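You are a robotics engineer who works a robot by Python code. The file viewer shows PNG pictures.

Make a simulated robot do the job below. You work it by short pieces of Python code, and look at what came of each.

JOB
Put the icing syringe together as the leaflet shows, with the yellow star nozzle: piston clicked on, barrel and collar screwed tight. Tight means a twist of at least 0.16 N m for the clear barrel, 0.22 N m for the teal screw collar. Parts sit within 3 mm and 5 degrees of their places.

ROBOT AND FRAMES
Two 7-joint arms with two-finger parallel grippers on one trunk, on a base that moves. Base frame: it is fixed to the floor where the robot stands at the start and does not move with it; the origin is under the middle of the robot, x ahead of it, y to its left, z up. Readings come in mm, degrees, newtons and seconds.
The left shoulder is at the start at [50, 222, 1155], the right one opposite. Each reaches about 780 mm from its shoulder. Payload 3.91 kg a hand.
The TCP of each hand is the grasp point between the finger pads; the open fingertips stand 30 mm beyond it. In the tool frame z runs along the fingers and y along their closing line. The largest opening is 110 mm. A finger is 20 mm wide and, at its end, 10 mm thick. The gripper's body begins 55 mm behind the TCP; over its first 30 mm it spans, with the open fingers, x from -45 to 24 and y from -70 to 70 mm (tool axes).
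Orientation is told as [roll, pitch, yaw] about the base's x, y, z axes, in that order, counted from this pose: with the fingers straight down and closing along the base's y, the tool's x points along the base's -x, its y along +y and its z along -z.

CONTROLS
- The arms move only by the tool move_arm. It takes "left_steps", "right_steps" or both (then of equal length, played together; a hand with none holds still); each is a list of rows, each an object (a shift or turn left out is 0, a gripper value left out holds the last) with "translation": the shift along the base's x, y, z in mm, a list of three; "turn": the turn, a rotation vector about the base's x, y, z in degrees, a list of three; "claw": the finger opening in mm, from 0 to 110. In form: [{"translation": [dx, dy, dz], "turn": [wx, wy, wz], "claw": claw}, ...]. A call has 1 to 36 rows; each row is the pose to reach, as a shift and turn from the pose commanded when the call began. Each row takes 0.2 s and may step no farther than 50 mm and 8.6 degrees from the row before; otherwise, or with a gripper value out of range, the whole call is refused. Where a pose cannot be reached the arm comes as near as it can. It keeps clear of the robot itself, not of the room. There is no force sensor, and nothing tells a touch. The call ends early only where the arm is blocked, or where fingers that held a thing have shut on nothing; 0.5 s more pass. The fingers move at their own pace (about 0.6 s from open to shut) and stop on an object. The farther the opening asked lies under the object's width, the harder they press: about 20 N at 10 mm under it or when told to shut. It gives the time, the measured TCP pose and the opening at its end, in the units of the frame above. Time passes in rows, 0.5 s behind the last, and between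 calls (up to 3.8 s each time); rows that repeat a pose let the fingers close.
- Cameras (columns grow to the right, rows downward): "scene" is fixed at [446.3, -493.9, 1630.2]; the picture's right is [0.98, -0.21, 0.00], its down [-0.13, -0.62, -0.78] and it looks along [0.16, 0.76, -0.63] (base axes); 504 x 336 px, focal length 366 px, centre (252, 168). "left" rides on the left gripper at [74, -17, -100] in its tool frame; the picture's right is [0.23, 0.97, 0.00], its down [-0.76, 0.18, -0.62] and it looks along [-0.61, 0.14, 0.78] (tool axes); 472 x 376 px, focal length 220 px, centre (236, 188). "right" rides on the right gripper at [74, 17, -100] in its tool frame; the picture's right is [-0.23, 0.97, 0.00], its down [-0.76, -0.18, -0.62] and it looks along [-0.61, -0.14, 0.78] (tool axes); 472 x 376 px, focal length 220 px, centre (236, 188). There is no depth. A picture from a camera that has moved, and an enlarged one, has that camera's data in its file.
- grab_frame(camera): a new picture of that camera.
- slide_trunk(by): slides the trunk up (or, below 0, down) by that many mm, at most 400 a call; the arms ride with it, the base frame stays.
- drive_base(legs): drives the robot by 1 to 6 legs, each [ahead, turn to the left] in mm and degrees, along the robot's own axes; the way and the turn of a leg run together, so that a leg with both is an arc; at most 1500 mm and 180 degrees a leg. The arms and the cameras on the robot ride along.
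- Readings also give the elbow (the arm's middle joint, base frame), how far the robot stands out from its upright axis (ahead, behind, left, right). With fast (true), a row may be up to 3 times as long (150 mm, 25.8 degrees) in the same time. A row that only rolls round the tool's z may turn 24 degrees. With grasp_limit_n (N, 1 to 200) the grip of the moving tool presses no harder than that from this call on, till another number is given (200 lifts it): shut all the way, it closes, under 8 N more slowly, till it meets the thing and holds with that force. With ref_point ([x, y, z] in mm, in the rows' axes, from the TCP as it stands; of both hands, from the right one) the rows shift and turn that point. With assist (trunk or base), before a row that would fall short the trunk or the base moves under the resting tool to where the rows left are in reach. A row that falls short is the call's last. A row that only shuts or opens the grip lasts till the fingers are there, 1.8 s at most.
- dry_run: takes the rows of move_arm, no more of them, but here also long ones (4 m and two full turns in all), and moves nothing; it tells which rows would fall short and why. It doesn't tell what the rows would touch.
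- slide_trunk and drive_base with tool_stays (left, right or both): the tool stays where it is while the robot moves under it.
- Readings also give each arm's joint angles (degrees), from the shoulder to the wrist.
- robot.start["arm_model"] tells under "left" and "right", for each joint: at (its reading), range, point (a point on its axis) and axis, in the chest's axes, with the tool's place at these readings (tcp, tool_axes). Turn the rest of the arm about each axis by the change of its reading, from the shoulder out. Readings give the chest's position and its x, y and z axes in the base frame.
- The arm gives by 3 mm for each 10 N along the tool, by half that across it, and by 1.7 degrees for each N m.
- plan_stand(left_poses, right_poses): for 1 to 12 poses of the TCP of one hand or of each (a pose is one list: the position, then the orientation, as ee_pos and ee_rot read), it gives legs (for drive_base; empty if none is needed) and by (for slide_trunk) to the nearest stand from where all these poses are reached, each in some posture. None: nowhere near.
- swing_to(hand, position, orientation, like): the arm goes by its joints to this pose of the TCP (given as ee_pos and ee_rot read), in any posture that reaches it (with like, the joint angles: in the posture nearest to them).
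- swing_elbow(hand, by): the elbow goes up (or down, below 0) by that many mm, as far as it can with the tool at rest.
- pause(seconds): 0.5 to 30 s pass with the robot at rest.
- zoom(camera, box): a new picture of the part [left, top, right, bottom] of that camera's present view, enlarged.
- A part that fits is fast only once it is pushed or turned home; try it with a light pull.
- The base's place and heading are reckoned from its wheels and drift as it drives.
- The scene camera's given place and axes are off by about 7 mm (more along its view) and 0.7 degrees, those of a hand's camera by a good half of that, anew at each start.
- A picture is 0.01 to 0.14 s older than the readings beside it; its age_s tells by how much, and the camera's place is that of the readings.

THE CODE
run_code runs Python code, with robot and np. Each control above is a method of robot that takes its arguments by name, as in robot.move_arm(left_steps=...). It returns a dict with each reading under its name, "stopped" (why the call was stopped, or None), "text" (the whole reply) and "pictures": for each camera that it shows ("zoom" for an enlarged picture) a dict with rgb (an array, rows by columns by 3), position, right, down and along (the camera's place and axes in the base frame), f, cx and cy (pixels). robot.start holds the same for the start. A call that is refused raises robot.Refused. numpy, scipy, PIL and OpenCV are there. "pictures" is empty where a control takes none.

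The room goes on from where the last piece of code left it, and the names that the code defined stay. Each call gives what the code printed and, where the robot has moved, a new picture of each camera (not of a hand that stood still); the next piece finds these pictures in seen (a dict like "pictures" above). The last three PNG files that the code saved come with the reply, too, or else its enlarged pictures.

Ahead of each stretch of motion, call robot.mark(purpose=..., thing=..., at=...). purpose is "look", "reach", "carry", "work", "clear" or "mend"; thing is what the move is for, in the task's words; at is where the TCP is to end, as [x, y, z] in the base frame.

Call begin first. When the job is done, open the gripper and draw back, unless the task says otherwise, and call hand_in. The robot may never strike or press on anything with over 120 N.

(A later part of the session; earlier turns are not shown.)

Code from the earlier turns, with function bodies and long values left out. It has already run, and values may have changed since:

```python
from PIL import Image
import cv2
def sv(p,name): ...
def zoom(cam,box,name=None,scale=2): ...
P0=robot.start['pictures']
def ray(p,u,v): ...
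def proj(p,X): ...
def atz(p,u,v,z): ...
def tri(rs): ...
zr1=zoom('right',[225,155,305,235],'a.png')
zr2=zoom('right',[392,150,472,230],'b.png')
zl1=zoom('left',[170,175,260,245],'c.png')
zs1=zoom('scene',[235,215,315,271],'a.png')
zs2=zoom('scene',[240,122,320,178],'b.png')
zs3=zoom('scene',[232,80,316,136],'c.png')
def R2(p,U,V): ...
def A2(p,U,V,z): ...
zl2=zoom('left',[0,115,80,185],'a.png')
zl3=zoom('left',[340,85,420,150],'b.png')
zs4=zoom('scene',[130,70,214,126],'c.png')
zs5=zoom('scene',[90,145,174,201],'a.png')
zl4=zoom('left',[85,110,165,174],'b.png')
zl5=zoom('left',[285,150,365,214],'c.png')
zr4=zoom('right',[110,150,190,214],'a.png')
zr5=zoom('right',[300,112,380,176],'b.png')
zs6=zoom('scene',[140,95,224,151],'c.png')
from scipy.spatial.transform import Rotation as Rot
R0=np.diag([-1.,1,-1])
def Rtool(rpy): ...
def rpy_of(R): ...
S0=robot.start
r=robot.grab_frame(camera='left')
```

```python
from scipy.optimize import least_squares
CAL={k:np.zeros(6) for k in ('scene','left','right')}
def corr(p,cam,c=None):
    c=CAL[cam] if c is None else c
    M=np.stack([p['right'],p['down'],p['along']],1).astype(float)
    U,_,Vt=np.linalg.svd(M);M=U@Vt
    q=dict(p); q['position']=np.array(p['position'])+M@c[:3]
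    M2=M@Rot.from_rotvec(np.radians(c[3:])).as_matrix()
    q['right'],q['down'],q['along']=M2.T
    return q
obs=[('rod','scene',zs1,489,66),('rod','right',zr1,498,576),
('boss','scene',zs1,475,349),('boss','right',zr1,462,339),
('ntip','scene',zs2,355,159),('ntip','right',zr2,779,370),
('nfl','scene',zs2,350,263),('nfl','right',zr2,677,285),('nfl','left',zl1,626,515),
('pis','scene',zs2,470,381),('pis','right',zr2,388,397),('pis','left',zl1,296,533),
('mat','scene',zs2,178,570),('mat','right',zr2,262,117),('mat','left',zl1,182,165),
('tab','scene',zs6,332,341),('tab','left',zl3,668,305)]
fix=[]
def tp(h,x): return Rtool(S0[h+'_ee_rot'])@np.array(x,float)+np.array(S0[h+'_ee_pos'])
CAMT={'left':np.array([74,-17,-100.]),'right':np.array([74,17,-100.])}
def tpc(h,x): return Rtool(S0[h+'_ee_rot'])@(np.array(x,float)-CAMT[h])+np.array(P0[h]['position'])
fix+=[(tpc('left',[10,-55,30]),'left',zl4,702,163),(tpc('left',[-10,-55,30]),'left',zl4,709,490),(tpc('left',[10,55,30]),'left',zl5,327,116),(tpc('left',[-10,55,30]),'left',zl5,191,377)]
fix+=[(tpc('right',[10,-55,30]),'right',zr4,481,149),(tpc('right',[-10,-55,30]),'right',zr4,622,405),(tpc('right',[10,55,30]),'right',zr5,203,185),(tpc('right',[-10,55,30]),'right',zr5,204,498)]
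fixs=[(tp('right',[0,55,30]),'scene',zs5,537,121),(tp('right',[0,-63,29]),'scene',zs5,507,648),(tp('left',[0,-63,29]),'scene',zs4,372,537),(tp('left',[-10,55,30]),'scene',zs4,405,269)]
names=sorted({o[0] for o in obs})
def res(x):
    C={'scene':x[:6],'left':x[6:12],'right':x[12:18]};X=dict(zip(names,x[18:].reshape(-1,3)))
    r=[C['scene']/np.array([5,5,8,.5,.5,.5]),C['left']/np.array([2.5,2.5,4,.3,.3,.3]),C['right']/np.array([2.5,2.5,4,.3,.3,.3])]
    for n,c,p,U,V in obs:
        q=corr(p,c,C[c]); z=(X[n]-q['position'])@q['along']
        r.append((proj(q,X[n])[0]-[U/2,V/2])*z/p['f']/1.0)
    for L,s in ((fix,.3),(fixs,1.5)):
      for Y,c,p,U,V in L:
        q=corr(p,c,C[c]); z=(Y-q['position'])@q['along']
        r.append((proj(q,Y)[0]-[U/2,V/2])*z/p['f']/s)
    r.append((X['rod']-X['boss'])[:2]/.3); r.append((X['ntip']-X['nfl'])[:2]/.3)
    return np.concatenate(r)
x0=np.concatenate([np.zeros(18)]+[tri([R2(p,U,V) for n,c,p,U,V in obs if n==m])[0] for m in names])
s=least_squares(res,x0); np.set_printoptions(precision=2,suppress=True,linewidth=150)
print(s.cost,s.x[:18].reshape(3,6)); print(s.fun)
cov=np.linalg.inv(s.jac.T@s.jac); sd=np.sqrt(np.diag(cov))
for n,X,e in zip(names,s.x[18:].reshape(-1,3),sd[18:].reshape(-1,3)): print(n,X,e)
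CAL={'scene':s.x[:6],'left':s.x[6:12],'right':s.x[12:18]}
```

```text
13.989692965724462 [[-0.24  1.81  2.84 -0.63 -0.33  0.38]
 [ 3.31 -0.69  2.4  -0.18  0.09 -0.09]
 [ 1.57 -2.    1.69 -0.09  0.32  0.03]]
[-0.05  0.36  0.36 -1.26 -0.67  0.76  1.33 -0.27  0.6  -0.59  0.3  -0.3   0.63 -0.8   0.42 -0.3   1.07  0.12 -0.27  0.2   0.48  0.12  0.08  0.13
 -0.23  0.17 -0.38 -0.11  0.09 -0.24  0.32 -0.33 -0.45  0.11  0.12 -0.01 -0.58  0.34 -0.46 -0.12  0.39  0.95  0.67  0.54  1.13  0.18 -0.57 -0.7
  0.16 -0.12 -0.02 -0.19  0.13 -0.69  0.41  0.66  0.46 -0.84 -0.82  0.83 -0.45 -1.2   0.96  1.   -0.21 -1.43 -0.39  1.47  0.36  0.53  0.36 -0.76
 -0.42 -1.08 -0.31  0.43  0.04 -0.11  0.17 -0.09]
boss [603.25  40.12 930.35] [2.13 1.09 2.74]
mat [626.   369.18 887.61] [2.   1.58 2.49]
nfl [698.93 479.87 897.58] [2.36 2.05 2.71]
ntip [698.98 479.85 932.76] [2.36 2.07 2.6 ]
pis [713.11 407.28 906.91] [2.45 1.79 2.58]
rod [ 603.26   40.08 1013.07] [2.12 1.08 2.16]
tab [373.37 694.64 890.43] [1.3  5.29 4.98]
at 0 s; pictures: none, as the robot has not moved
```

```python
c1=corr(zs1,'scene');c2=corr(zs2,'scene');c3=corr(zs3,'scene');cs=corr(P0['scene'],'scene');cl=corr(P0['left'],'left');cr=corr(P0['right'],'right')
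ZT=885;ZM=890
print('table edge',A2(cl,0,221,ZT),A2(cl,792,222,ZT),A2(cs,336,247,ZT),A2(cs,551,670,ZT),'far corner',A2(c3,716,163,ZT))
print('mat',A2(c3,43,376,ZM),A2(c3,808,299,ZM))
print('leaflet bottom',A2(cs,560,405,ZT),A2(cs,752,660,ZT),A2(cr,667,376,ZT),A2(cr,396,467,ZT))
a=A2(cs,560,405,ZT);b=A2(cs,752,660,ZT);e=(a-b)/np.linalg.norm(a-b)
for (U,V),q in (((669,222),a),((949,446),b)):
    o,d=R2(cs,U,V); t=((q-o)@e)/(d@e); print('leaflet top',o+t*d)
def size(p,X,dU): return dU/2*((X-p['position'])@p['along'])/p['f']
def zat(p,U,V,xy):
    o,d=R2(p,U,V); t=((np.array(xy[:2])-o[:2])@d[:2])/(d[:2]@d[:2]); return o+t*d
B=A2(c3,467,464,ZM);print('barrel',B,size(c3,B,157),'ring top',zat(c3,468,428,B),'top',zat(c3,479,121,B),size(c3,zat(c3,479,121,B),160),size(c3,zat(c3,479,121,B),140))
C=A2(c3,689,390,ZM);print('collar',C,size(c3,C,186),'top',zat(c3,692,344,C),size(c3,C,93))
print('pink',A2(c3,738,568,ZM),'purple',A2(c2,812,362,ZM))
X=np.array([713,407,907.]);print('piston dia',size(c2,X,147),zat(c2,468,430,X))
X=np.array([699,480,897.]);print('noz dia',size(c2,X,167),size(c2,X,92),size(c2,X,52))
X=np.array([603.2,40.1,930.]);print('boss',size(c1,X,201),'rod',size(c1,X,59))
for U,V,w in ((473,392,326),(469,489,359),(488,102,62),(489,70,38)):
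    Y=zat(c1,U,V,X);print(Y,size(c1,Y,w))
```

```text
table edge [527.69  44.45 885.  ] [374.36 697.08 885.  ] [373.86 702.34 885.  ] [ 561.15 -151.62  885.  ] far corner [887.93 820.53 885.  ]
mat [633.11 723.91 890.  ] [887.69 715.93 890.  ]
leaflet bottom [670.94 213.72 885.  ] [ 766.14 -185.4   885.  ] [672.65 218.67 885.  ] [ 763.94 -186.42  885.  ]
leaflet top [ 810.99  247.13 1146.3 ]
leaflet top [ 913.08 -150.36 1138.89]
barrel [753.16 642.45 890.  ] 49.03684240129399 ring top [753.15 642.45 903.07] top [ 753.81  642.27 1008.43] 47.217106912540565 41.31496854847299
collar [833.21 669.53 890.  ] 59.47919195989283 top [833.21 669.53 906.86] 29.739595979946415
pink [818.44 567.59 890.  ] purple [814.28 416.52 890.  ]
piston dia 39.416221850151196 [713.61 406.82 890.9 ]
noz dia 47.027548227524846 25.907391837917878 14.643308430127497
boss 39.820941343843174 rod 11.688734026302225
[603.13  40.12 917.06] 65.19890516201842
[603.16  40.11 885.55] 73.44371187059063
[ 603.61   39.98 1003.43] 11.620682951008611
[ 603.54   40.   1012.29] 7.073434499881351
at 0 s; pictures: none, as the robot has not moved
```

```python
def circ(c,r,ax=(0,0,1),n=120):
    ax=np.array(ax,float);ax/=np.linalg.norm(ax);a=np.cross(ax,[0,1,0.1]);a/=np.linalg.norm(a);b=np.cross(ax,a)
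    t=np.linspace(0,2*np.pi,n,endpoint=False)[:,None]
    return np.array(c)+r*(np.cos(t)*a+np.sin(t)*b)
def overlay(p,items,name,scale=2,gain=1.0):
    im=cv2.resize(p['rgb'],None,fx=scale,fy=scale,interpolation=cv2.INTER_CUBIC)
    if gain!=1: im=(255*(im/255.)**(1/gain)).astype(np.uint8)
    cols=[(255,0,0),(255,255,0),(255,0,255),(0,80,255),(255,128,0),(255,255,255)]
    for i,P in enumerate(items):
        for u,v in proj(p,P)*scale-.5:
            if abs(u)<5000 and abs(v)<5000: cv2.circle(im,(int(u*16),int(v*16)),14,cols[i%6],-1,cv2.LINE_AA,4)
    Image.fromarray(im).save(name)
def model(o,prof,ax=(0,0,1),n=60):
    ax=np.array(ax,float);ax/=np.linalg.norm(ax)
    return [circ(np.array(o)+ax*z,r,ax,n if r>10 else 20) for r,z in prof]
prof=[(36,0),(36,8),(32,31),(32,38),(20,38),(19.5,49),(6,121),(3.5,131)]
o=[603.2,40.1,881.5]
overlay(c1,model(o,prof),'a.png',gain=1.5);overlay(corr(zr1,'right'),model(o,prof),'b.png',gain=1.3);overlay(corr(zl2,'left'),model(o,prof),'c.png',gain=1.3)
```

```text
at 0 s; pictures: a.png, b.png, c.png
```

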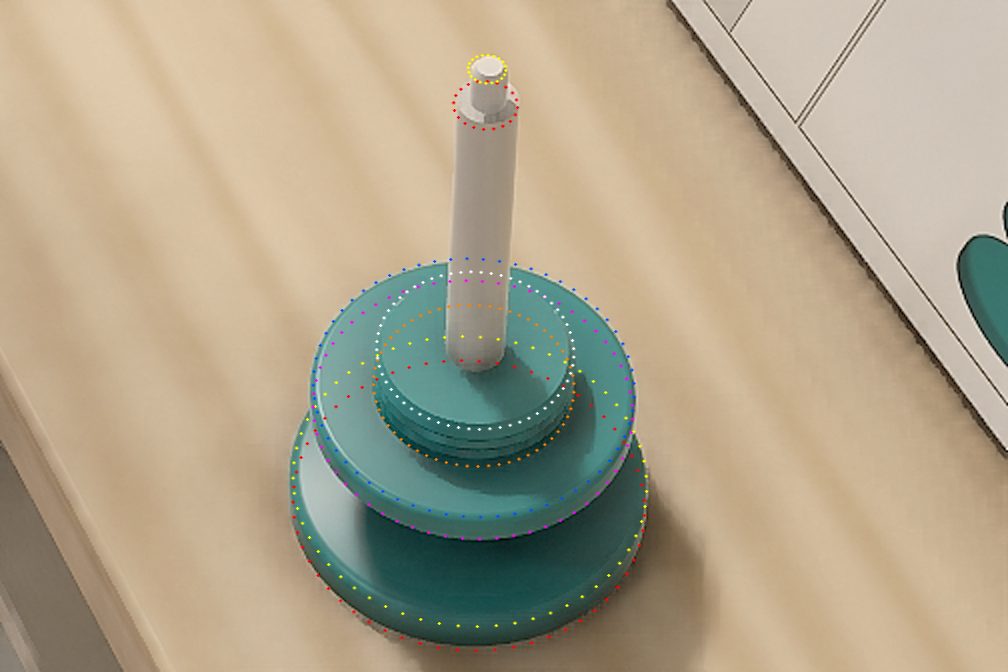

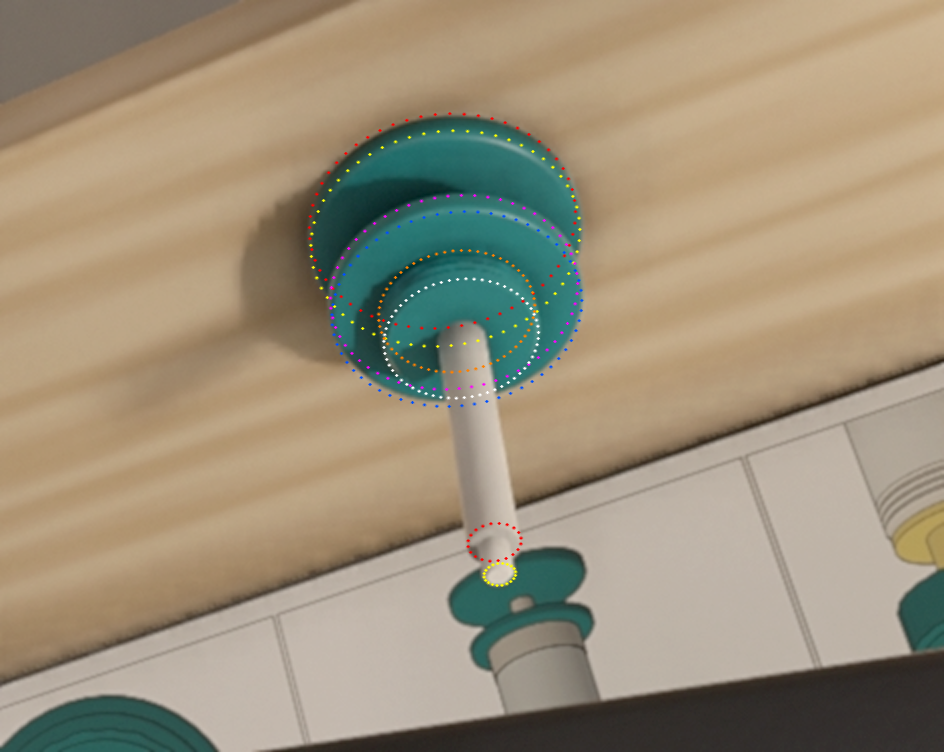

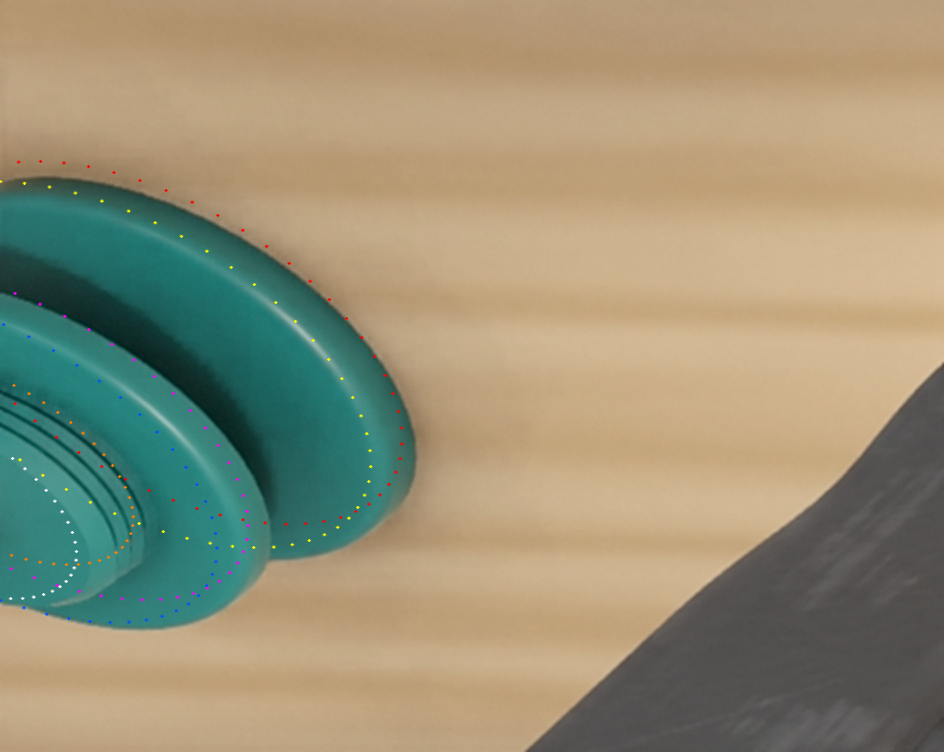

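```python
zb=zoom('scene',[30,270,150,336],'a.png');cb=corr(zb,'scene')
AM=robot.start['arm_model']
def fk(h,q,pts=False):
    m=AM[h];R=np.eye(3);t=np.zeros(3);P=[]
    for i in range(7):
        a=np.array(m['axis'][i]);a=a/np.linalg.norm(a);p=np.array(m['point'][i])
        P.append(R@p+t)
        Ri=Rot.from_rotvec(a*np.radians(q[i]-m['at'][i])).as_matrix()
        t=t+R@(p-Ri@p);R=R@Ri
    T=R@np.array(m['tcp'])+t;Rt=R@np.array(m['tool_axes']).T
    return (T,Rt,np.array(P)) if pts else (T,Rt)
for e in (2,10,20,30,40,60,90,144):
    q=list(AM['left']['at']);q[3]=e;T,Rt,P=fk('left',q,True);print(e,np.linalg.norm(P[5]-P[1]))
for name,L in (('piston',[[713,407,922,0,0,0]]),('noz',[[699,480,930,0,0,0]]),('barrel',[[753,642,990,0,0,0]]),('collar',[[833,670,922,0,0,0]]),('all',[[833,670,922,0,0,0],[603,40,1060,0,0,0]]),('3',[[753,642,990,0,0,0],[603,40,1060,0,0,0]])):
    try: print(name,robot.plan_stand(left_poses=L)['text'])
    except Exception as ex: print(name,ex)
for z in (0,100,200):
    print(z,A2(cs,266,660,z),A2(cs,182,630,z))
```

```text
2 586.2801149641298
10 586.9240447229923
20 583.7099112613579
30 576.0546079332835
40 564.0164455674661
60 527.1910471439238
90 442.4155482740524
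144 219.14320163152541
piston legs: [[0.0, 18.4], [237.2, 0.0], [0.0, -18.4]]
by: 0.0
noz legs: [[0.0, 18.4], [237.2, 0.0], [0.0, -18.4]]
by: 0.0
barrel legs: [[0.0, 68.2], [403.9, 0.0], [0.0, -98.2]]
by: 0.0
collar legs: [[0.0, 68.2], [403.9, 0.0], [0.0, -128.2]]
by: 0.0
all legs: [[0.0, 68.2], [403.9, 0.0], [0.0, -128.2]]
by: 0.0
3 legs: [[0.0, 63.4], [335.4, 0.0], [0.0, -123.4]]
by: 0.0
0 [ 71.22 414.71   0.  ] [-125.04  530.98    0.  ]
100 [ 94.27 358.93 100.  ] [-89.92 468.05 100.  ]
200 [117.33 303.15 200.  ] [-54.81 405.13 200.  ]
at 0 s; pictures: scene, a.png
```

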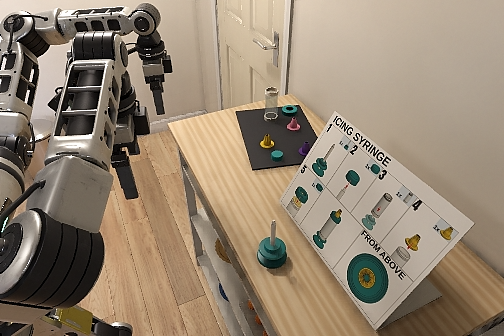

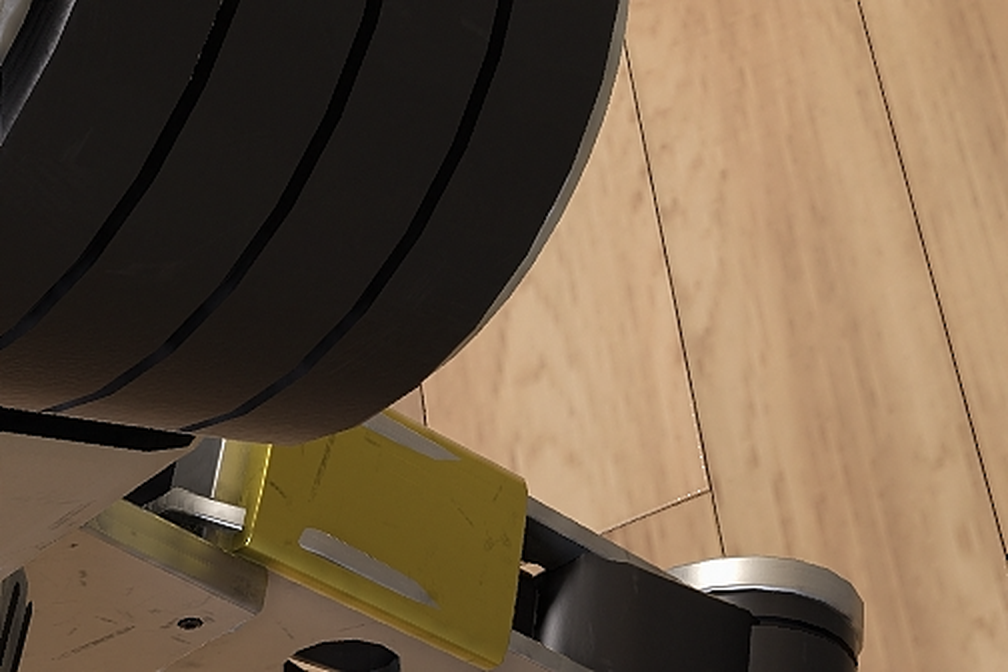

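```python
def Rz(a): return Rot.from_euler('z',a,degrees=True).as_matrix()
def ik(h,T,R,stand,q0=None,ch=1155,w=0.02):
    Rb=Rz(stand[2]);Tl=Rb.T@(np.array(T,float)-[stand[0],stand[1],ch]);Rl=Rb.T@R
    rg=np.array(AM[h]['range']);q0=np.array(AM[h]['at'] if q0 is None else q0,float);q0=np.clip(q0,rg[:,0]+1,rg[:,1]-1)
    def f(q):
        t,r=fk(h,q);return np.concatenate([t-Tl,200*Rot.from_matrix(r@Rl.T).as_rotvec(),w*(q-q0)[:6]])
    s=least_squares(f,q0,bounds=(rg[:,0],rg[:,1]))
    P=fk(h,s.x,True)[2]
    return np.round(s.x),round(float(np.linalg.norm(s.fun[:6])),1),np.round(Rb@P[3]+[stand[0],stand[1],ch])
def Rside(az,pitch,up=True):
    a,p=np.radians(az),np.radians(pitch)
    z=np.array([np.cos(a)*np.cos(p),np.sin(a)*np.cos(p),-np.sin(p)]);x=np.array([np.cos(a)*np.sin(p),np.sin(a)*np.sin(p),np.cos(p)])*(1 if up else -1)
    return np.stack([x,np.cross(z,x),z],1)
nv=np.array([.973,.229]);
for st in ((140,370,-45),(130,370,-55),(140,340,-40)):
    print(st,'gap',-(np.array(st[:2])-[527.7,44.5])@nv)
    for n,T in (('pis',[713,407,922]),('bar',[753,642,1000]),('barup',[740,600,1150]),('col',[833,670,922]),('colup',[833,670,1000]),('syr',[603,40,1030]),('syrup',[603,40,1150])):
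        print('  ',n,*ik('left',T,Rtool([0,0,0]),st))
    for up in (True,False):
      for q0 in (None,[20,30,0,80,0,0,0],[20,30,0,80,90,0,90]):
        print('  R',up,*ik('right',[590,40,920],Rside(5,25,up),st,q0))
    print(robot.plan_stand(left_poses=[[833,670,922,0,0,0],[603,40,1150,0,0,0]],right_poses=[[590,40,920]+list(rpy_of(Rside(5,25)))])['text'])
```

```text
(140, 370, -45) gap 302.6926000000001
   pis [-33. 111.  11. 104. 103. -63.  64.] 0.0 [ 583.  632. 1238.]
   bar [ 13. 125. -51.  88. 130. -62.  13.] 0.0 [ 495.  687. 1312.]
   barup [ 23. 127. -29.  85. 123. -92.  24.] 0.0 [ 470.  700. 1318.]
   col [-11. 102. -23.  57. 120. -69.   5.] 0.0 [ 560.  678. 1205.]
   colup [ -1. 108. -26.  58. 120. -79.   6.] 0.0 [ 548.  681. 1237.]
   syr [-66. 147.  67.  88. 110. -68.  94.] 72.1 [ 606.  426. 1254.]
   syrup [-66. 147.  85.  81. 108. -86.  94.] 76.7 [ 604.  426. 1259.]
  R True [  55.   18.  -72.   86. -145.   31.   24.] 0.0 [138. -44. 995.]
  R True [  38.    7.  -45.   86. -144.   43.   -4.] 0.0 [139.  25. 929.]
  R True [ 35.   5. -41.  86.  35. -45. 172.] 0.0 [141.  40. 921.]
  R False [  55.   18.  -72.   86. -145.   31. -156.] 0.0 [138. -44. 995.]
  R False [ 31.  -1. -34.  86.  33. -49. -16.] 0.0 [148.  70. 909.]
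  R False [ 35.   5. -41.  86.  35. -45.  -8.] 0.0 [141.  40. 921.]
legs: [[0.0, 63.4], [335.4, 0.0], [0.0, -123.4]]
by: 0.0
(130, 370, -55) gap 312.42260000000005
   pis [ -2. 117. -32. 108. 111. -52.  58.] 0.0 [ 573.  593. 1282.]
   bar [ 23. 131. -73.  87. 138. -59.   4.] 0.0 [ 498.  645. 1325.]
   barup [ 34. 137. -50.  84. 128. -89.  16.] 0.0 [ 459.  665. 1333.]
   col [-47.  71.  65.  55.  70. -95.   3.] 0.0 [ 545.  665. 1094.]
   colup [ 14. 115. -63.  55. 139. -72.  -5.] 0.0 [ 557.  630. 1265.]
   syr [-66. 147.  63.  77. 112. -80.  93.] 12.2 [ 599.  344. 1252.]
   syrup [ -66.  147.   85.   70.  106. -101.   93.] 19.3 [ 597.  344. 1259.]
  R True [  61.    3.  -78.   71. -132.   25.   12.] 0.0 [ 132.   -9. 1012.]
  R True [  47.   -3.  -56.   71. -135.   36.   -8.] 0.0 [133.  37. 961.]
  R True [ 42.  -7. -47.  71.  41. -41. 163.] 0.0 [138.  64. 945.]
  R False [  61.    3.  -78.   71. -132.   25. -168.] 0.0 [ 132.   -9. 1012.]
  R False [ 34. -17. -30.  71.  34. -49. -31.] 0.0 [155. 119. 930.]
  R False [ 42.  -7. -47.  71.  41. -41. -17.] 0.0 [138.  64. 945.]
legs: [[0.0, 63.4], [335.4, 0.0], [0.0, -123.4]]
by: 0.0
(140, 340, -40) gap 309.56260000000003
   pis [-39. 116.  15. 102. 107. -61.  60.] 0.0 [ 568.  616. 1249.]
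   bar [  8. 120. -41.  84. 126. -67.  12.] 0.0 [ 487.  684. 1294.]
   barup [ 17. 121. -18.  80. 119. -96.  22.] 0.0 [ 469.  692. 1301.]
   col [ 27.  78. -14.  50.  73. -93.   4.] 0.1 [ 544.  669. 1103.]
   colup [-26. 105.   6.  50. 114. -83.   3.] 0.0 [ 545.  665. 1216.]
   syr [-66. 147.  68.  91. 109. -67.  94.] 79.9 [ 599.  436. 1254.]
   syrup [-66. 147.  86.  85. 108. -84.  93.] 83.9 [ 597.  436. 1260.]
  R True [  55.   23.  -75.   94. -157.   34.   40.] 0.0 [153. -87. 998.]
  R True [  31.    8.  -41.   94. -153.   47.    0.] 0.0 [145.  10. 909.]
  R True [ 27.   3. -34.  94.  26. -50. 172.] 0.0 [149.  40. 897.]
  R False [  55.   23.  -75.   94. -157.   34. -140.] 0.0 [153. -87. 998.]
  R False [ 28.   4. -36.  94.  27. -49.  -6.] 0.0 [148.  32. 900.]
  R False [ 30.   6. -39.  94.  27. -48.  -2.] 0.0 [146.  17. 905.]
legs: [[0.0, 63.4], [335.4, 0.0], [0.0, -123.4]]
by: 0.0
at 0 s; pictures: scene
```

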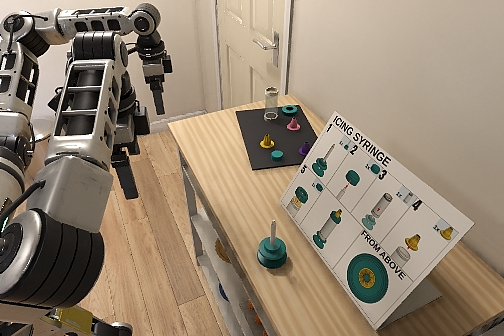

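```python
for st,ch in (((140,370,-45),1155),((140,370,-45),1220),((140,340,-40),1155),((150,300,-45),1155)):
    print(st,ch,'gap',-(np.array(st[:2])-[527.7,44.5])@nv)
    for n,T in (('pisup',[700,407,1000]),('pis',[713,407,922]),('noz',[699,480,925]),('bar',[753,642,1000]),('barup',[740,600,1100]),('col',[833,670,922]),('colup',[833,670,1000]),('mid',[650,230,1150]),('syr',[603,40,1030]),('syrup',[603,40,1150])):
        print('  ',n,*ik('left',T,Rtool([0,0,0]),st,[100,50,-90,90,90,-80,0],ch))
print(robot.plan_stand(left_poses=[[1000,300,1100,0,0,0]])['text'])
print(robot.plan_stand(left_poses=[[1300,300,1100,0,0,0]])['text'])
for L in ([[800,300,1000,0,0,0]],[[850,300,1000,0,0,0]],[[900,300,1000,0,0,0]],[[950,300,1000,0,0,0]],[[860,670,1000,0,0,0]]):
    r=robot.plan_stand(left_poses=L);lg=r.get('legs')
    if lg and len(lg)==3:
        xy=lg[1][0]*np.array([np.cos(np.radians(lg[0][1])),np.sin(np.radians(lg[0][1]))]);print(L,xy,lg[0][1]+lg[2][1],'gap',-(xy-[527.7,44.5])@nv)
    else: print(L,r['text'])
```

```text
(140, 370, -45) 1155 gap 302.6926000000001
   pisup [ 99.  84. -93. 107.  93. -96.  68.] 0.0 [ 575.  666. 1162.]
   pis [ 91.  83. -99. 104.  88. -82.  66.] 0.0 [ 579.  660. 1153.]
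   noz [ 91.  97. -99. 110.  87. -83.  58.] 0.0 [ 533.  713. 1152.]
   bar [ 96. 108. -87.  88.  88. -98.  26.] 0.0 [ 487.  747. 1148.]
   barup [  86.  101.  -61.   90.   91. -115.   34.] 0.0 [ 512.  729. 1168.]
   col [  91.   92. -100.   57.   95.  -82.   10.] 0.0 [ 548.  698. 1152.]
   colup [ 99.  93. -90.  58.  85. -97.  10.] 0.0 [ 548.  698. 1156.]
   mid [ 113.   48.  -88.   87.  105. -109.   87.] 0.0 [ 619.  499. 1239.]
   syr [ 98.  15. -92.  59.  97. -94.  89.] 0.0 [ 578.  327. 1196.]
   syrup [ 109.    8.  -88.   44.  100. -107.   82.] 0.0 [ 547.  310. 1253.]
(140, 370, -45) 1220 gap 302.6926000000001
   pisup [ 92.  84. -98. 108.  88. -84.  68.] 0.0 [ 575.  666. 1219.]
   pis [  84.   80. -104.  101.   85.  -71.   66.] 0.0 [ 586.  648. 1208.]
   noz [  85.   94. -106.  107.   84.  -70.   59.] 0.0 [ 544.  702. 1215.]
   bar [ 92. 108. -97.  88.  90. -85.  26.] 0.0 [ 486.  748. 1215.]
   barup [  99.  105.  -83.   94.   89. -106.   34.] 0.0 [ 499.  739. 1213.]
   col [  81.   88. -107.   53.  106.  -69.    7.] 0.0 [ 562.  683. 1210.]
   colup [ 92.  93. -99.  58.  93. -84.  10.] 0.0 [ 547.  699. 1217.]
   mid [ 107.   51.  -90.   94.  101. -102.   89.] 0.0 [ 625.  511. 1278.]
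   syr [ 92.  15. -94.  60.  93. -88.  90.] 0.0 [ 582.  328. 1229.]
   syrup [ 103.   13.  -90.   54.   99. -100.   87.] 0.0 [ 568.  322. 1287.]
(140, 340, -40) 1155 gap 309.56260000000003
   pisup [ 99.  81. -93. 105.  93. -95.  65.] 0.0 [ 559.  658. 1164.]
   pis [ 91.  79. -99. 102.  88. -82.  63.] 0.0 [ 564.  651. 1153.]
   noz [ 91.  92. -99. 107.  88. -83.  55.] 0.0 [ 518.  702. 1152.]
   bar [ 97. 102. -89.  84.  88. -98.  22.] 0.0 [ 481.  730. 1151.]
   barup [  80.   96.  -55.   86.   89. -115.   30.] 0.1 [ 504.  714. 1169.]
   col [ 88.  85. -99.  50.  97. -82.   5.] 0.0 [ 547.  673. 1151.]
   colup [ 99.  85. -92.  50.  86. -96.   5.] 0.0 [ 546.  674. 1162.]
   mid [ 113.   45.  -88.   87.  106. -109.   85.] 0.0 [ 606.  498. 1242.]
   syr [ 98.  13. -92.  61.  97. -94.  88.] 0.0 [ 575.  326. 1197.]
   syrup [ 109.    7.  -88.   47.  101. -106.   82.] 0.0 [ 547.  310. 1255.]
(150, 300, -45) 1155 gap 308.99260000000004
   pisup [ 98.  97. -90. 112.  92. -97.  60.] 0.0 [ 541.  645. 1153.]
   pis [ 91.  96. -99. 109.  87. -82.  58.] 0.0 [ 546.  639. 1152.]
   noz [ 90. 108. -98. 111.  87. -83.  48.] 0.0 [ 493.  679. 1152.]
   bar [ 95. 113. -86.  82.  87. -99.  14.] 0.0 [ 471.  691. 1148.]
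   barup [  87.  109.  -62.   86.   89. -115.   22.] 0.0 [ 491.  680. 1169.]
   col [  91.   95. -102.   48.   97.  -82.   -3.] 0.0 [ 549.  637. 1151.]
   colup [ 99.  95. -88.  48.  82. -98.  -2.] 0.0 [ 548.  638. 1155.]
   mid [ 115.   61.  -86.  100.  107. -112.   88.] 0.0 [ 624.  493. 1224.]
   syr [100.  30. -92.  83.  98. -94.  98.] 0.0 [ 622.  327. 1200.]
   syrup [ 111.   25.  -88.   72.  105. -106.   94.] 0.0 [ 603.  316. 1254.]
legs: None
by: None
legs: None
by: None
[[800, 300, 1000, 0, 0, 0]] [225.07  74.87] -15.0 gap 287.50051465877925
[[850, 300, 1000, 0, 0, 0]] [225.07  74.87] -30.0 gap 287.50051465877925
[[900, 300, 1000, 0, 0, 0]] [225.07  74.87] -60.00000000000001 gap 287.50051465877925
[[950, 300, 1000, 0, 0, 0]] [225.07  74.87] -60.00000000000001 gap 287.50051465877925
[[860, 670, 1000, 0, 0, 0]] [150.   375.02] -59.999999999999986 gap 291.8184764440072
at 0 s; pictures: scene
```

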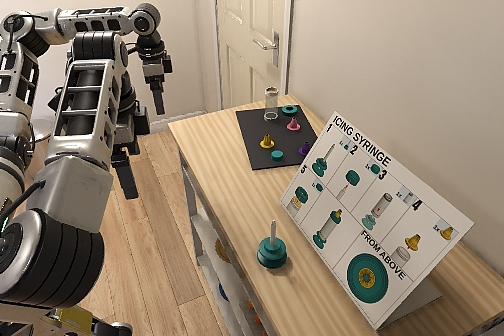

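```python
robot.mark(purpose='reach',thing='piston',at=[714,335,1220])
r=robot.slide_trunk(by=60);print(r['text'])
r=robot.drive_base(legs=[[0,64.2],[344,0],[0,-109.2]]);print(r['text']);ST=r
```

```text
time_s: 1.3
left_ee_pos: [383.1, 417.8, 1218.5]
left_ee_rot: [-0.2, 0.1, 0.0]
left_grip_width: 109.9
left_joint angles: [-10.7, 123.5, 19.5, 93.0, 123.3, -94.1, 13.3]
left_elbow: [101.8, 465.5, 1377.5]
right_ee_pos: [340.7, 31.8, 1295.6]
right_ee_rot: [0.1, 0.0, 0.0]
right_grip_width: 110.0
right_joint angles: [125.1, 6.6, -79.5, 81.2, -56.2, 107.3, -96.7]
right_elbow: [293.4, -236.4, 1389.2]
trunk travel left (down, up): [-457.0, 26.0]
robot x, y, heading: [1.9, -0.9, 0.0]
stands out: [428.0, 293.0, 535.0, 298.0]
chest position: [-0.5, 0.2, 1213.9]
chest axes: [[1.0, 0.0, -0.0002], [0.0, 1.0, -0.0001], [0.0002, 0.0001, 1.0]]
time_s: 11.0
left_ee_pos: [714.8, 343.5, 1220.2]
left_ee_rot: [0.0, 0.0, -44.0]
left_grip_width: 109.9
left_joint angles: [-10.6, 123.5, 19.6, 93.0, 123.2, -94.2, 13.3]
left_elbow: [545.1, 575.9, 1377.6]
right_ee_pos: [413.7, 95.3, 1296.1]
right_ee_rot: [0.1, 0.0, -44.0]
right_grip_width: 110.0
right_joint angles: [125.1, 6.6, -79.3, 81.3, -56.1, 107.4, -96.6]
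right_elbow: [193.7, -65.6, 1392.7]
trunk travel left (down, up): [-456.0, 26.0]
robot x, y, heading: [147.1, 306.7, -43.8]
stands out: [427.0, 293.0, 535.0, 298.0]
chest position: [149.4, 307.8, 1214.5]
chest axes: [[0.7196, -0.6944, 0.0], [0.6944, 0.7196, 0.0], [0.0, 0.0, 1.0]]
at 11 s; pictures: scene, right, left
```

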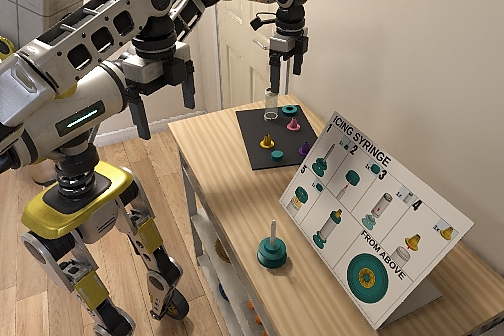

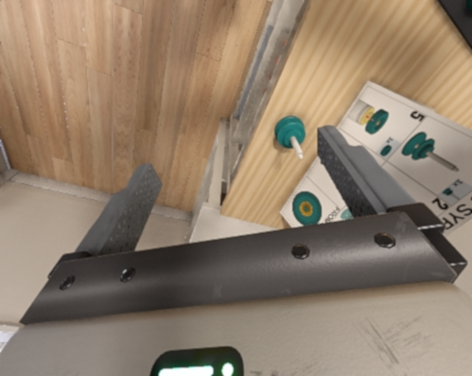

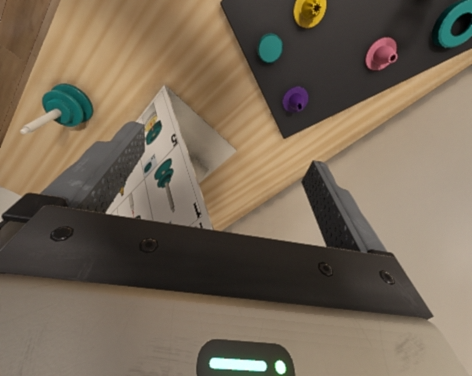

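```python
P1=dict(seen);S1=ST
yl1=zoom('left',[15,70,100,140],'a.png')
yl2=zoom('left',[245,0,335,72],'b.png')
yr1=zoom('right',[252,105,332,169],'c.png')
for h in ('left','right'):
    R=Rtool(S1[h+'_ee_rot']);print(R.T@(np.array(P1[h]['position'])-S1[h+'_ee_pos']))
X=np.array([[603.3,40.1,1013],[603.3,40.1,930.3],[713.1,407.3,906.9],[699,479.9,932.8]])
for p,h in ((yl1,'left'),(yl2,'left'),(yr1,'right')): print(2*proj(corr(p,h),X))
```

```text
[ 73.22 -17.32 -99.2 ]
[ 72.57  15.58 -98.87]
[[  26.95  633.29]
 [ 423.67  423.73]
 [2736.96 -263.6 ]
 [3239.44 -705.35]]
[[-2389.14  1346.88]
 [-2003.42  1143.13]
 [  245.73   474.85]
 [  734.28    45.36]]
[[  555.35   608.33]
 [  456.78   390.15]
 [ 2746.13 -1297.58]
 [ 3589.29 -2085.25]]
at 11 s; pictures: a.png, b.png, c.png
```

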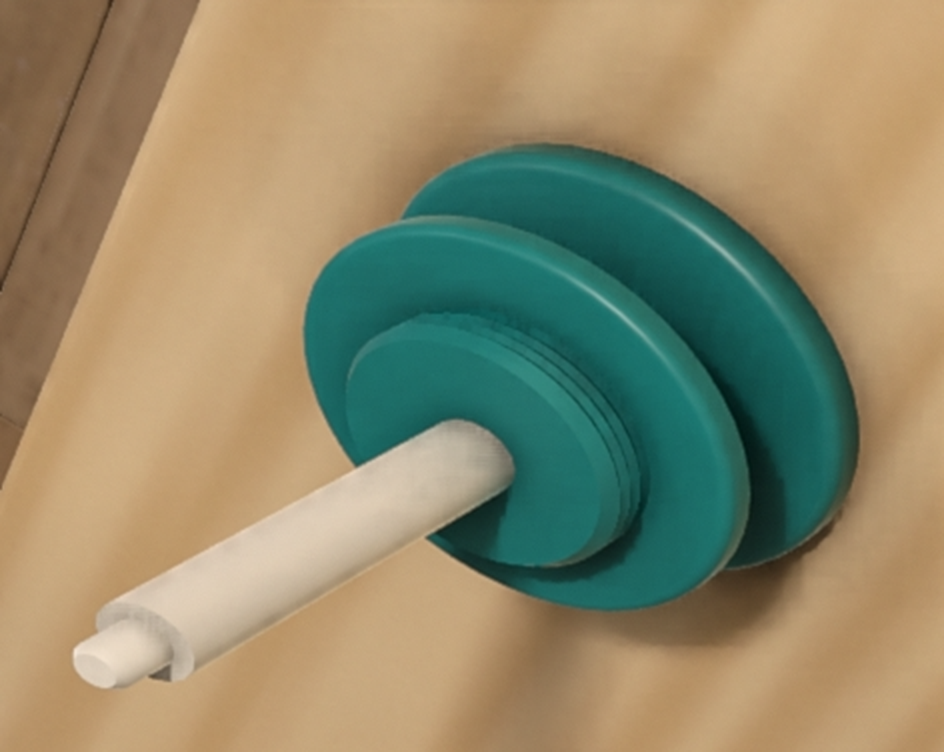

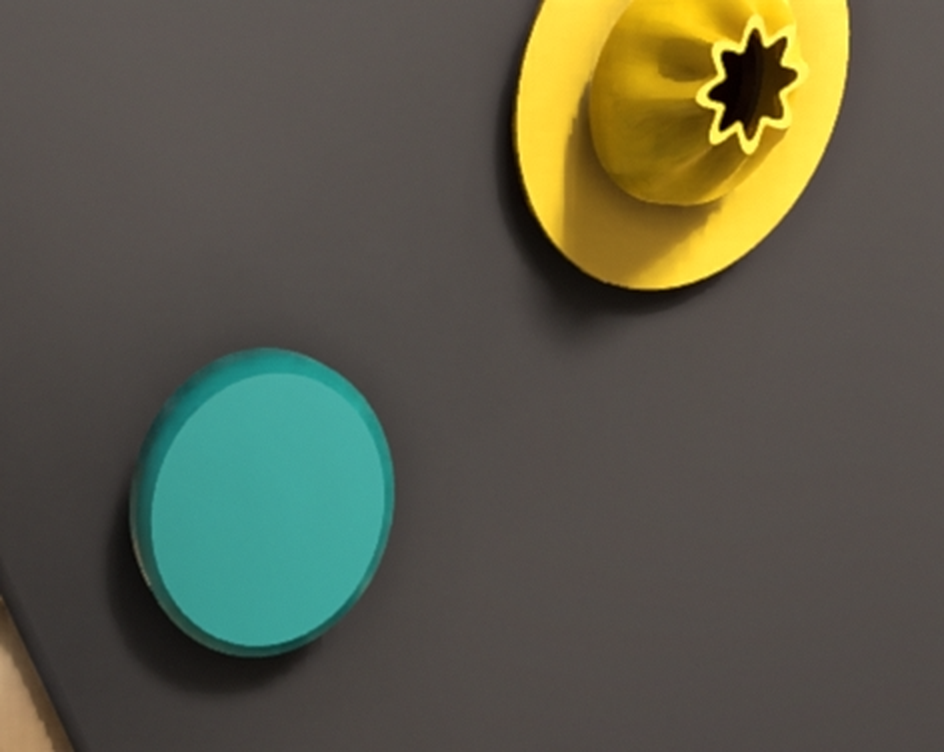

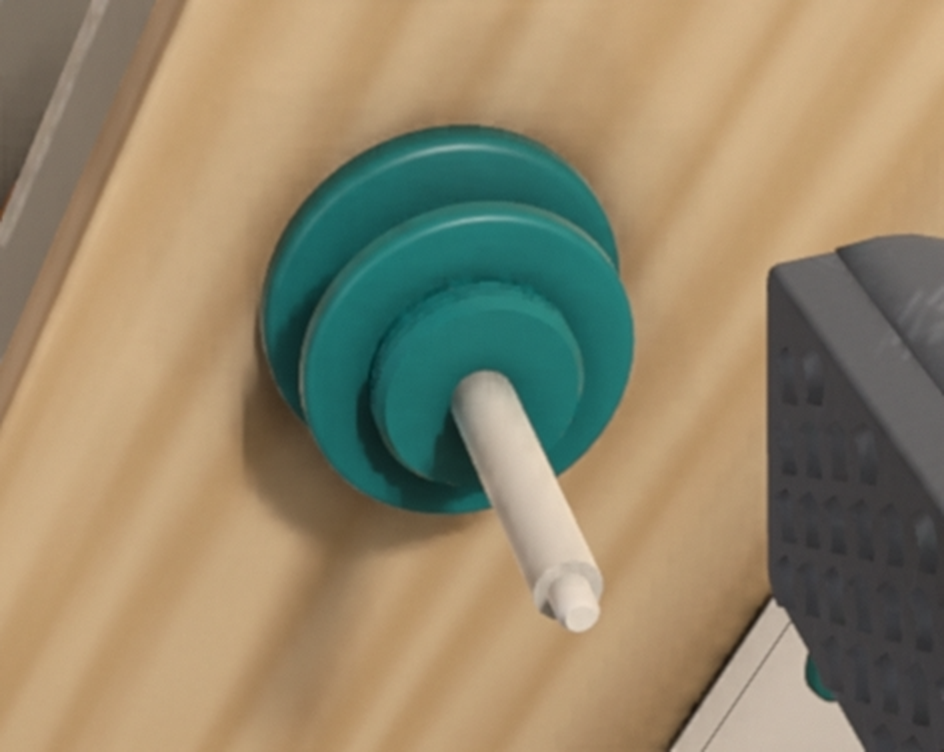

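```python
OBS=[(n,c,p,U,V,'0') for n,c,p,U,V in obs]
OBS+=[('rod','left',yl1,94,668,'1'),('boss','left',yl1,474,452,'1'),('rod','right',yr1,581,617,'1'),('boss','right',yr1,481,400,'1'),
      ('pis','left',yl2,268,512,'1'),('ntip','left',yl2,752,85,'1')]
FIXT=[('left',[10,-55,30],zl4,702,163),('left',[-10,-55,30],zl4,709,490),('left',[10,55,30],zl5,327,116),('left',[-10,55,30],zl5,191,377),
('right',[10,-55,30],zr4,481,149),('right',[-10,-55,30],zr4,622,405),('right',[10,55,30],zr5,203,185),('right',[-10,55,30],zr5,204,498)]
FIXS=[]  # (point in the present frame, scene picture, U, V)
VERT=[('rod','boss'),('ntip','nfl')]
def shift(q,g):
    R=Rz(g[2]);c=np.array([150,310,0.]);q=dict(q)
    q['position']=R@(q['position']-c)+c+[g[0],g[1],0]
    for k in('right','down','along'): q[k]=R@q[k]
    return q
def BA(verbose=True):
    global CAL,G,PT,VW
    names=sorted({o[0] for o in OBS});views=sorted({(o[1],o[5]) for o in OBS if o[1]!='scene'})
    nv_=len(views)
    def un(x): return {'scene':x[:6],'left':x[6:12],'right':x[12:18]},x[18:21],dict(zip(views,x[21:21+6*nv_].reshape(-1,6))),dict(zip(names,x[21+6*nv_:].reshape(-1,3)))
    def res(x):
        C,g,W,X=un(x)
        r=[]
        for n,c,p,U,V,v in OBS:
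            q=corr(p,c,C[c]+W.get((c,v),0))
            if v=='0' or c=='scene': q=shift(q,g)
            r.append((proj(q,X[n])[0]-[U/2,V/2])/1.2)
        for h,Y,p,U,V in FIXT:
            Y=tpc(h,Y);q=corr(p,h,C[h]); z=(Y-q['position'])@q['along']
            r.append((proj(q,Y)[0]-[U/2,V/2])*z/p['f']/.3)
        for L,old in ((fixs,1),([(a,'scene',b,c,d) for a,b,c,d in FIXS],0)):
          for Y,c,p,U,V in L:
            q=corr(p,c,C[c]); q=q if old else shift(q,g); z=(Y-q['position'])@q['along']
            r.append((proj(q,Y)[0]-[U/2,V/2])*z/p['f']/1.5)
        r+=[C['scene']/np.array([5,5,8,.5,.5,.5]),C['left']/np.array([2.5,2.5,4,.3,.3,.3]),C['right']/np.array([2.5,2.5,4,.3,.3,.3]),g/[10,10,1.5]]
        r+=[w/np.array([.8,.8,.8,.06,.06,.06]) for w in W.values()]
        for a,b in VERT: r.append((X[a]-X[b])[:2]/.2)
        return np.concatenate(r)
    X0=[]
    for m in names:
        X0.append(tri([R2(corr(p,c),U,V) for n,c,p,U,V,v in OBS if n==m])[0])
    x0=np.concatenate([np.zeros(21+6*nv_)]+X0)
    s=least_squares(res,x0);sd=np.sqrt(np.diag(np.linalg.inv(s.jac.T@s.jac)))
    CAL,G,VW,PT=un(s.x);E=un(sd)
    if verbose:
        print('cost',s.cost,'G',G,E[1])
        for k in CAL: print(k,CAL[k],E[0][k])
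        for n in names: print(n,PT[n],E[3][n])
        print([(o[0],o[1],o[5],np.round(f,1)) for o,f in zip(OBS,s.fun[:2*len(OBS)].reshape(-1,2)) if np.abs(f).max()>1.5])
def cam(p,c,v=None):
    q=corr(p,c,CAL[c]+VW.get((c,v),0))
    return shift(q,G) if (c=='scene' or v=='0') else q
BA()
```

```text
cost 20.729385163987217 G [ 4.2  -0.89  0.14] [1.63 2.02 0.16]
scene [ 0.45  1.83 -0.29 -0.65 -0.31  0.33] [2.51 2.18 4.29 0.15 0.14 0.17]
left [ 3.63 -0.91  2.28 -0.27 -0.01 -0.14] [0.65 0.49 0.39 0.18 0.21 0.11]
right [ 1.83 -2.12  1.7  -0.14  0.23  0.08] [0.41 0.48 0.39 0.17 0.13 0.1 ]
boss [609.65  40.17 929.03] [1.22 1.25 2.14]
mat [631.33 369.24 887.34] [1.16 1.29 2.28]
nfl [703.83 480.   897.55] [1.15 1.63 2.5 ]
ntip [703.85 479.97 932.69] [1.13 1.63 2.4 ]
pis [718.75 407.48 906.52] [1.19 1.34 2.36]
rod [ 609.71   40.14 1011.8 ] [1.19 1.22 1.67]
tab [377.07 694.51 889.81] [2.29 4.28 4.36]
[('pis', 'left', '0', array([0.8, 1.6])), ('mat', 'right', '0', array([1.6, 0.5]))]
at 11 s; pictures: none, as the robot has not moved
```

```python
g1=zoom('scene',[215,0,350,95]);g2=zoom('scene',[70,20,250,145])
def toolpts(S,h,P): return np.atleast_2d(P)@Rtool(S[h+'_ee_rot']).T+np.array(S[h+'_ee_pos'])
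def box(x0,x1,y0,y1,z0,z1,st=4):
    P=[]
    for y in(y0,y1):
        for z in(z0,z1): P+=[[x,y,z] for x in np.arange(x0,x1+.1,st)]
    for x in(x0,x1):
        for z in(z0,z1): P+=[[x,y,z] for y in np.arange(y0,y1+.1,st)]
        for y in(y0,y1): P+=[[x,y,z] for z in np.arange(z0,z1+.1,st)]
    return np.array(P,float)
for g,h,n in((g1,'left','a.png'),(g2,'right','b.png')):
    overlay(cam(g,'scene'),[toolpts(S1,h,box(-45,24,-55,55,-85,-55,8)),toolpts(S1,h,CAMT[h]+box(-1,1,-1,1,-1,1,1)),toolpts(S1,h,box(-10,10,55,65,26,30)),toolpts(S1,h,box(-10,10,-65,-55,26,30))],n,gain=1.6)
def row(S,h,T,R=None,claw=None):
    d={'translation':[float(v) for v in np.array(T)-S[h+'_ee_pos']]}
    if R is not None: d['turn']=[float(v) for v in np.degrees(Rot.from_matrix(R@Rtool(S[h+'_ee_rot']).T).as_rotvec())]
    return d
print(robot.dry_run(left_steps=[row(S1,'left',T) for T in ([719,407,925],[690,380,1080],[610,40,1080],[610,40,1030])])['text'])
for up,pt in((True,15),(False,25)):
    R=Rside(13,pt,up);T=np.array([609.7,40.1,914])-20*R[:,2]
    print(up,robot.dry_run(right_steps=[row(S1,'right',T-100*R[:,2],R),row(S1,'right',T,R)])['text'])
```

```text
left hand would fall short: row 3, 4 (row 3: joint 1, 2 at its end (1 is at the shoulder); short by 48.0 mm and 0.0 degrees; another posture of the arm reaches the last pose; with assist the robot looks for a place from which the rows are in reach)
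True every row is in reach
False every row is in reach
at 11 s; pictures: scene, a.png, b.png
```

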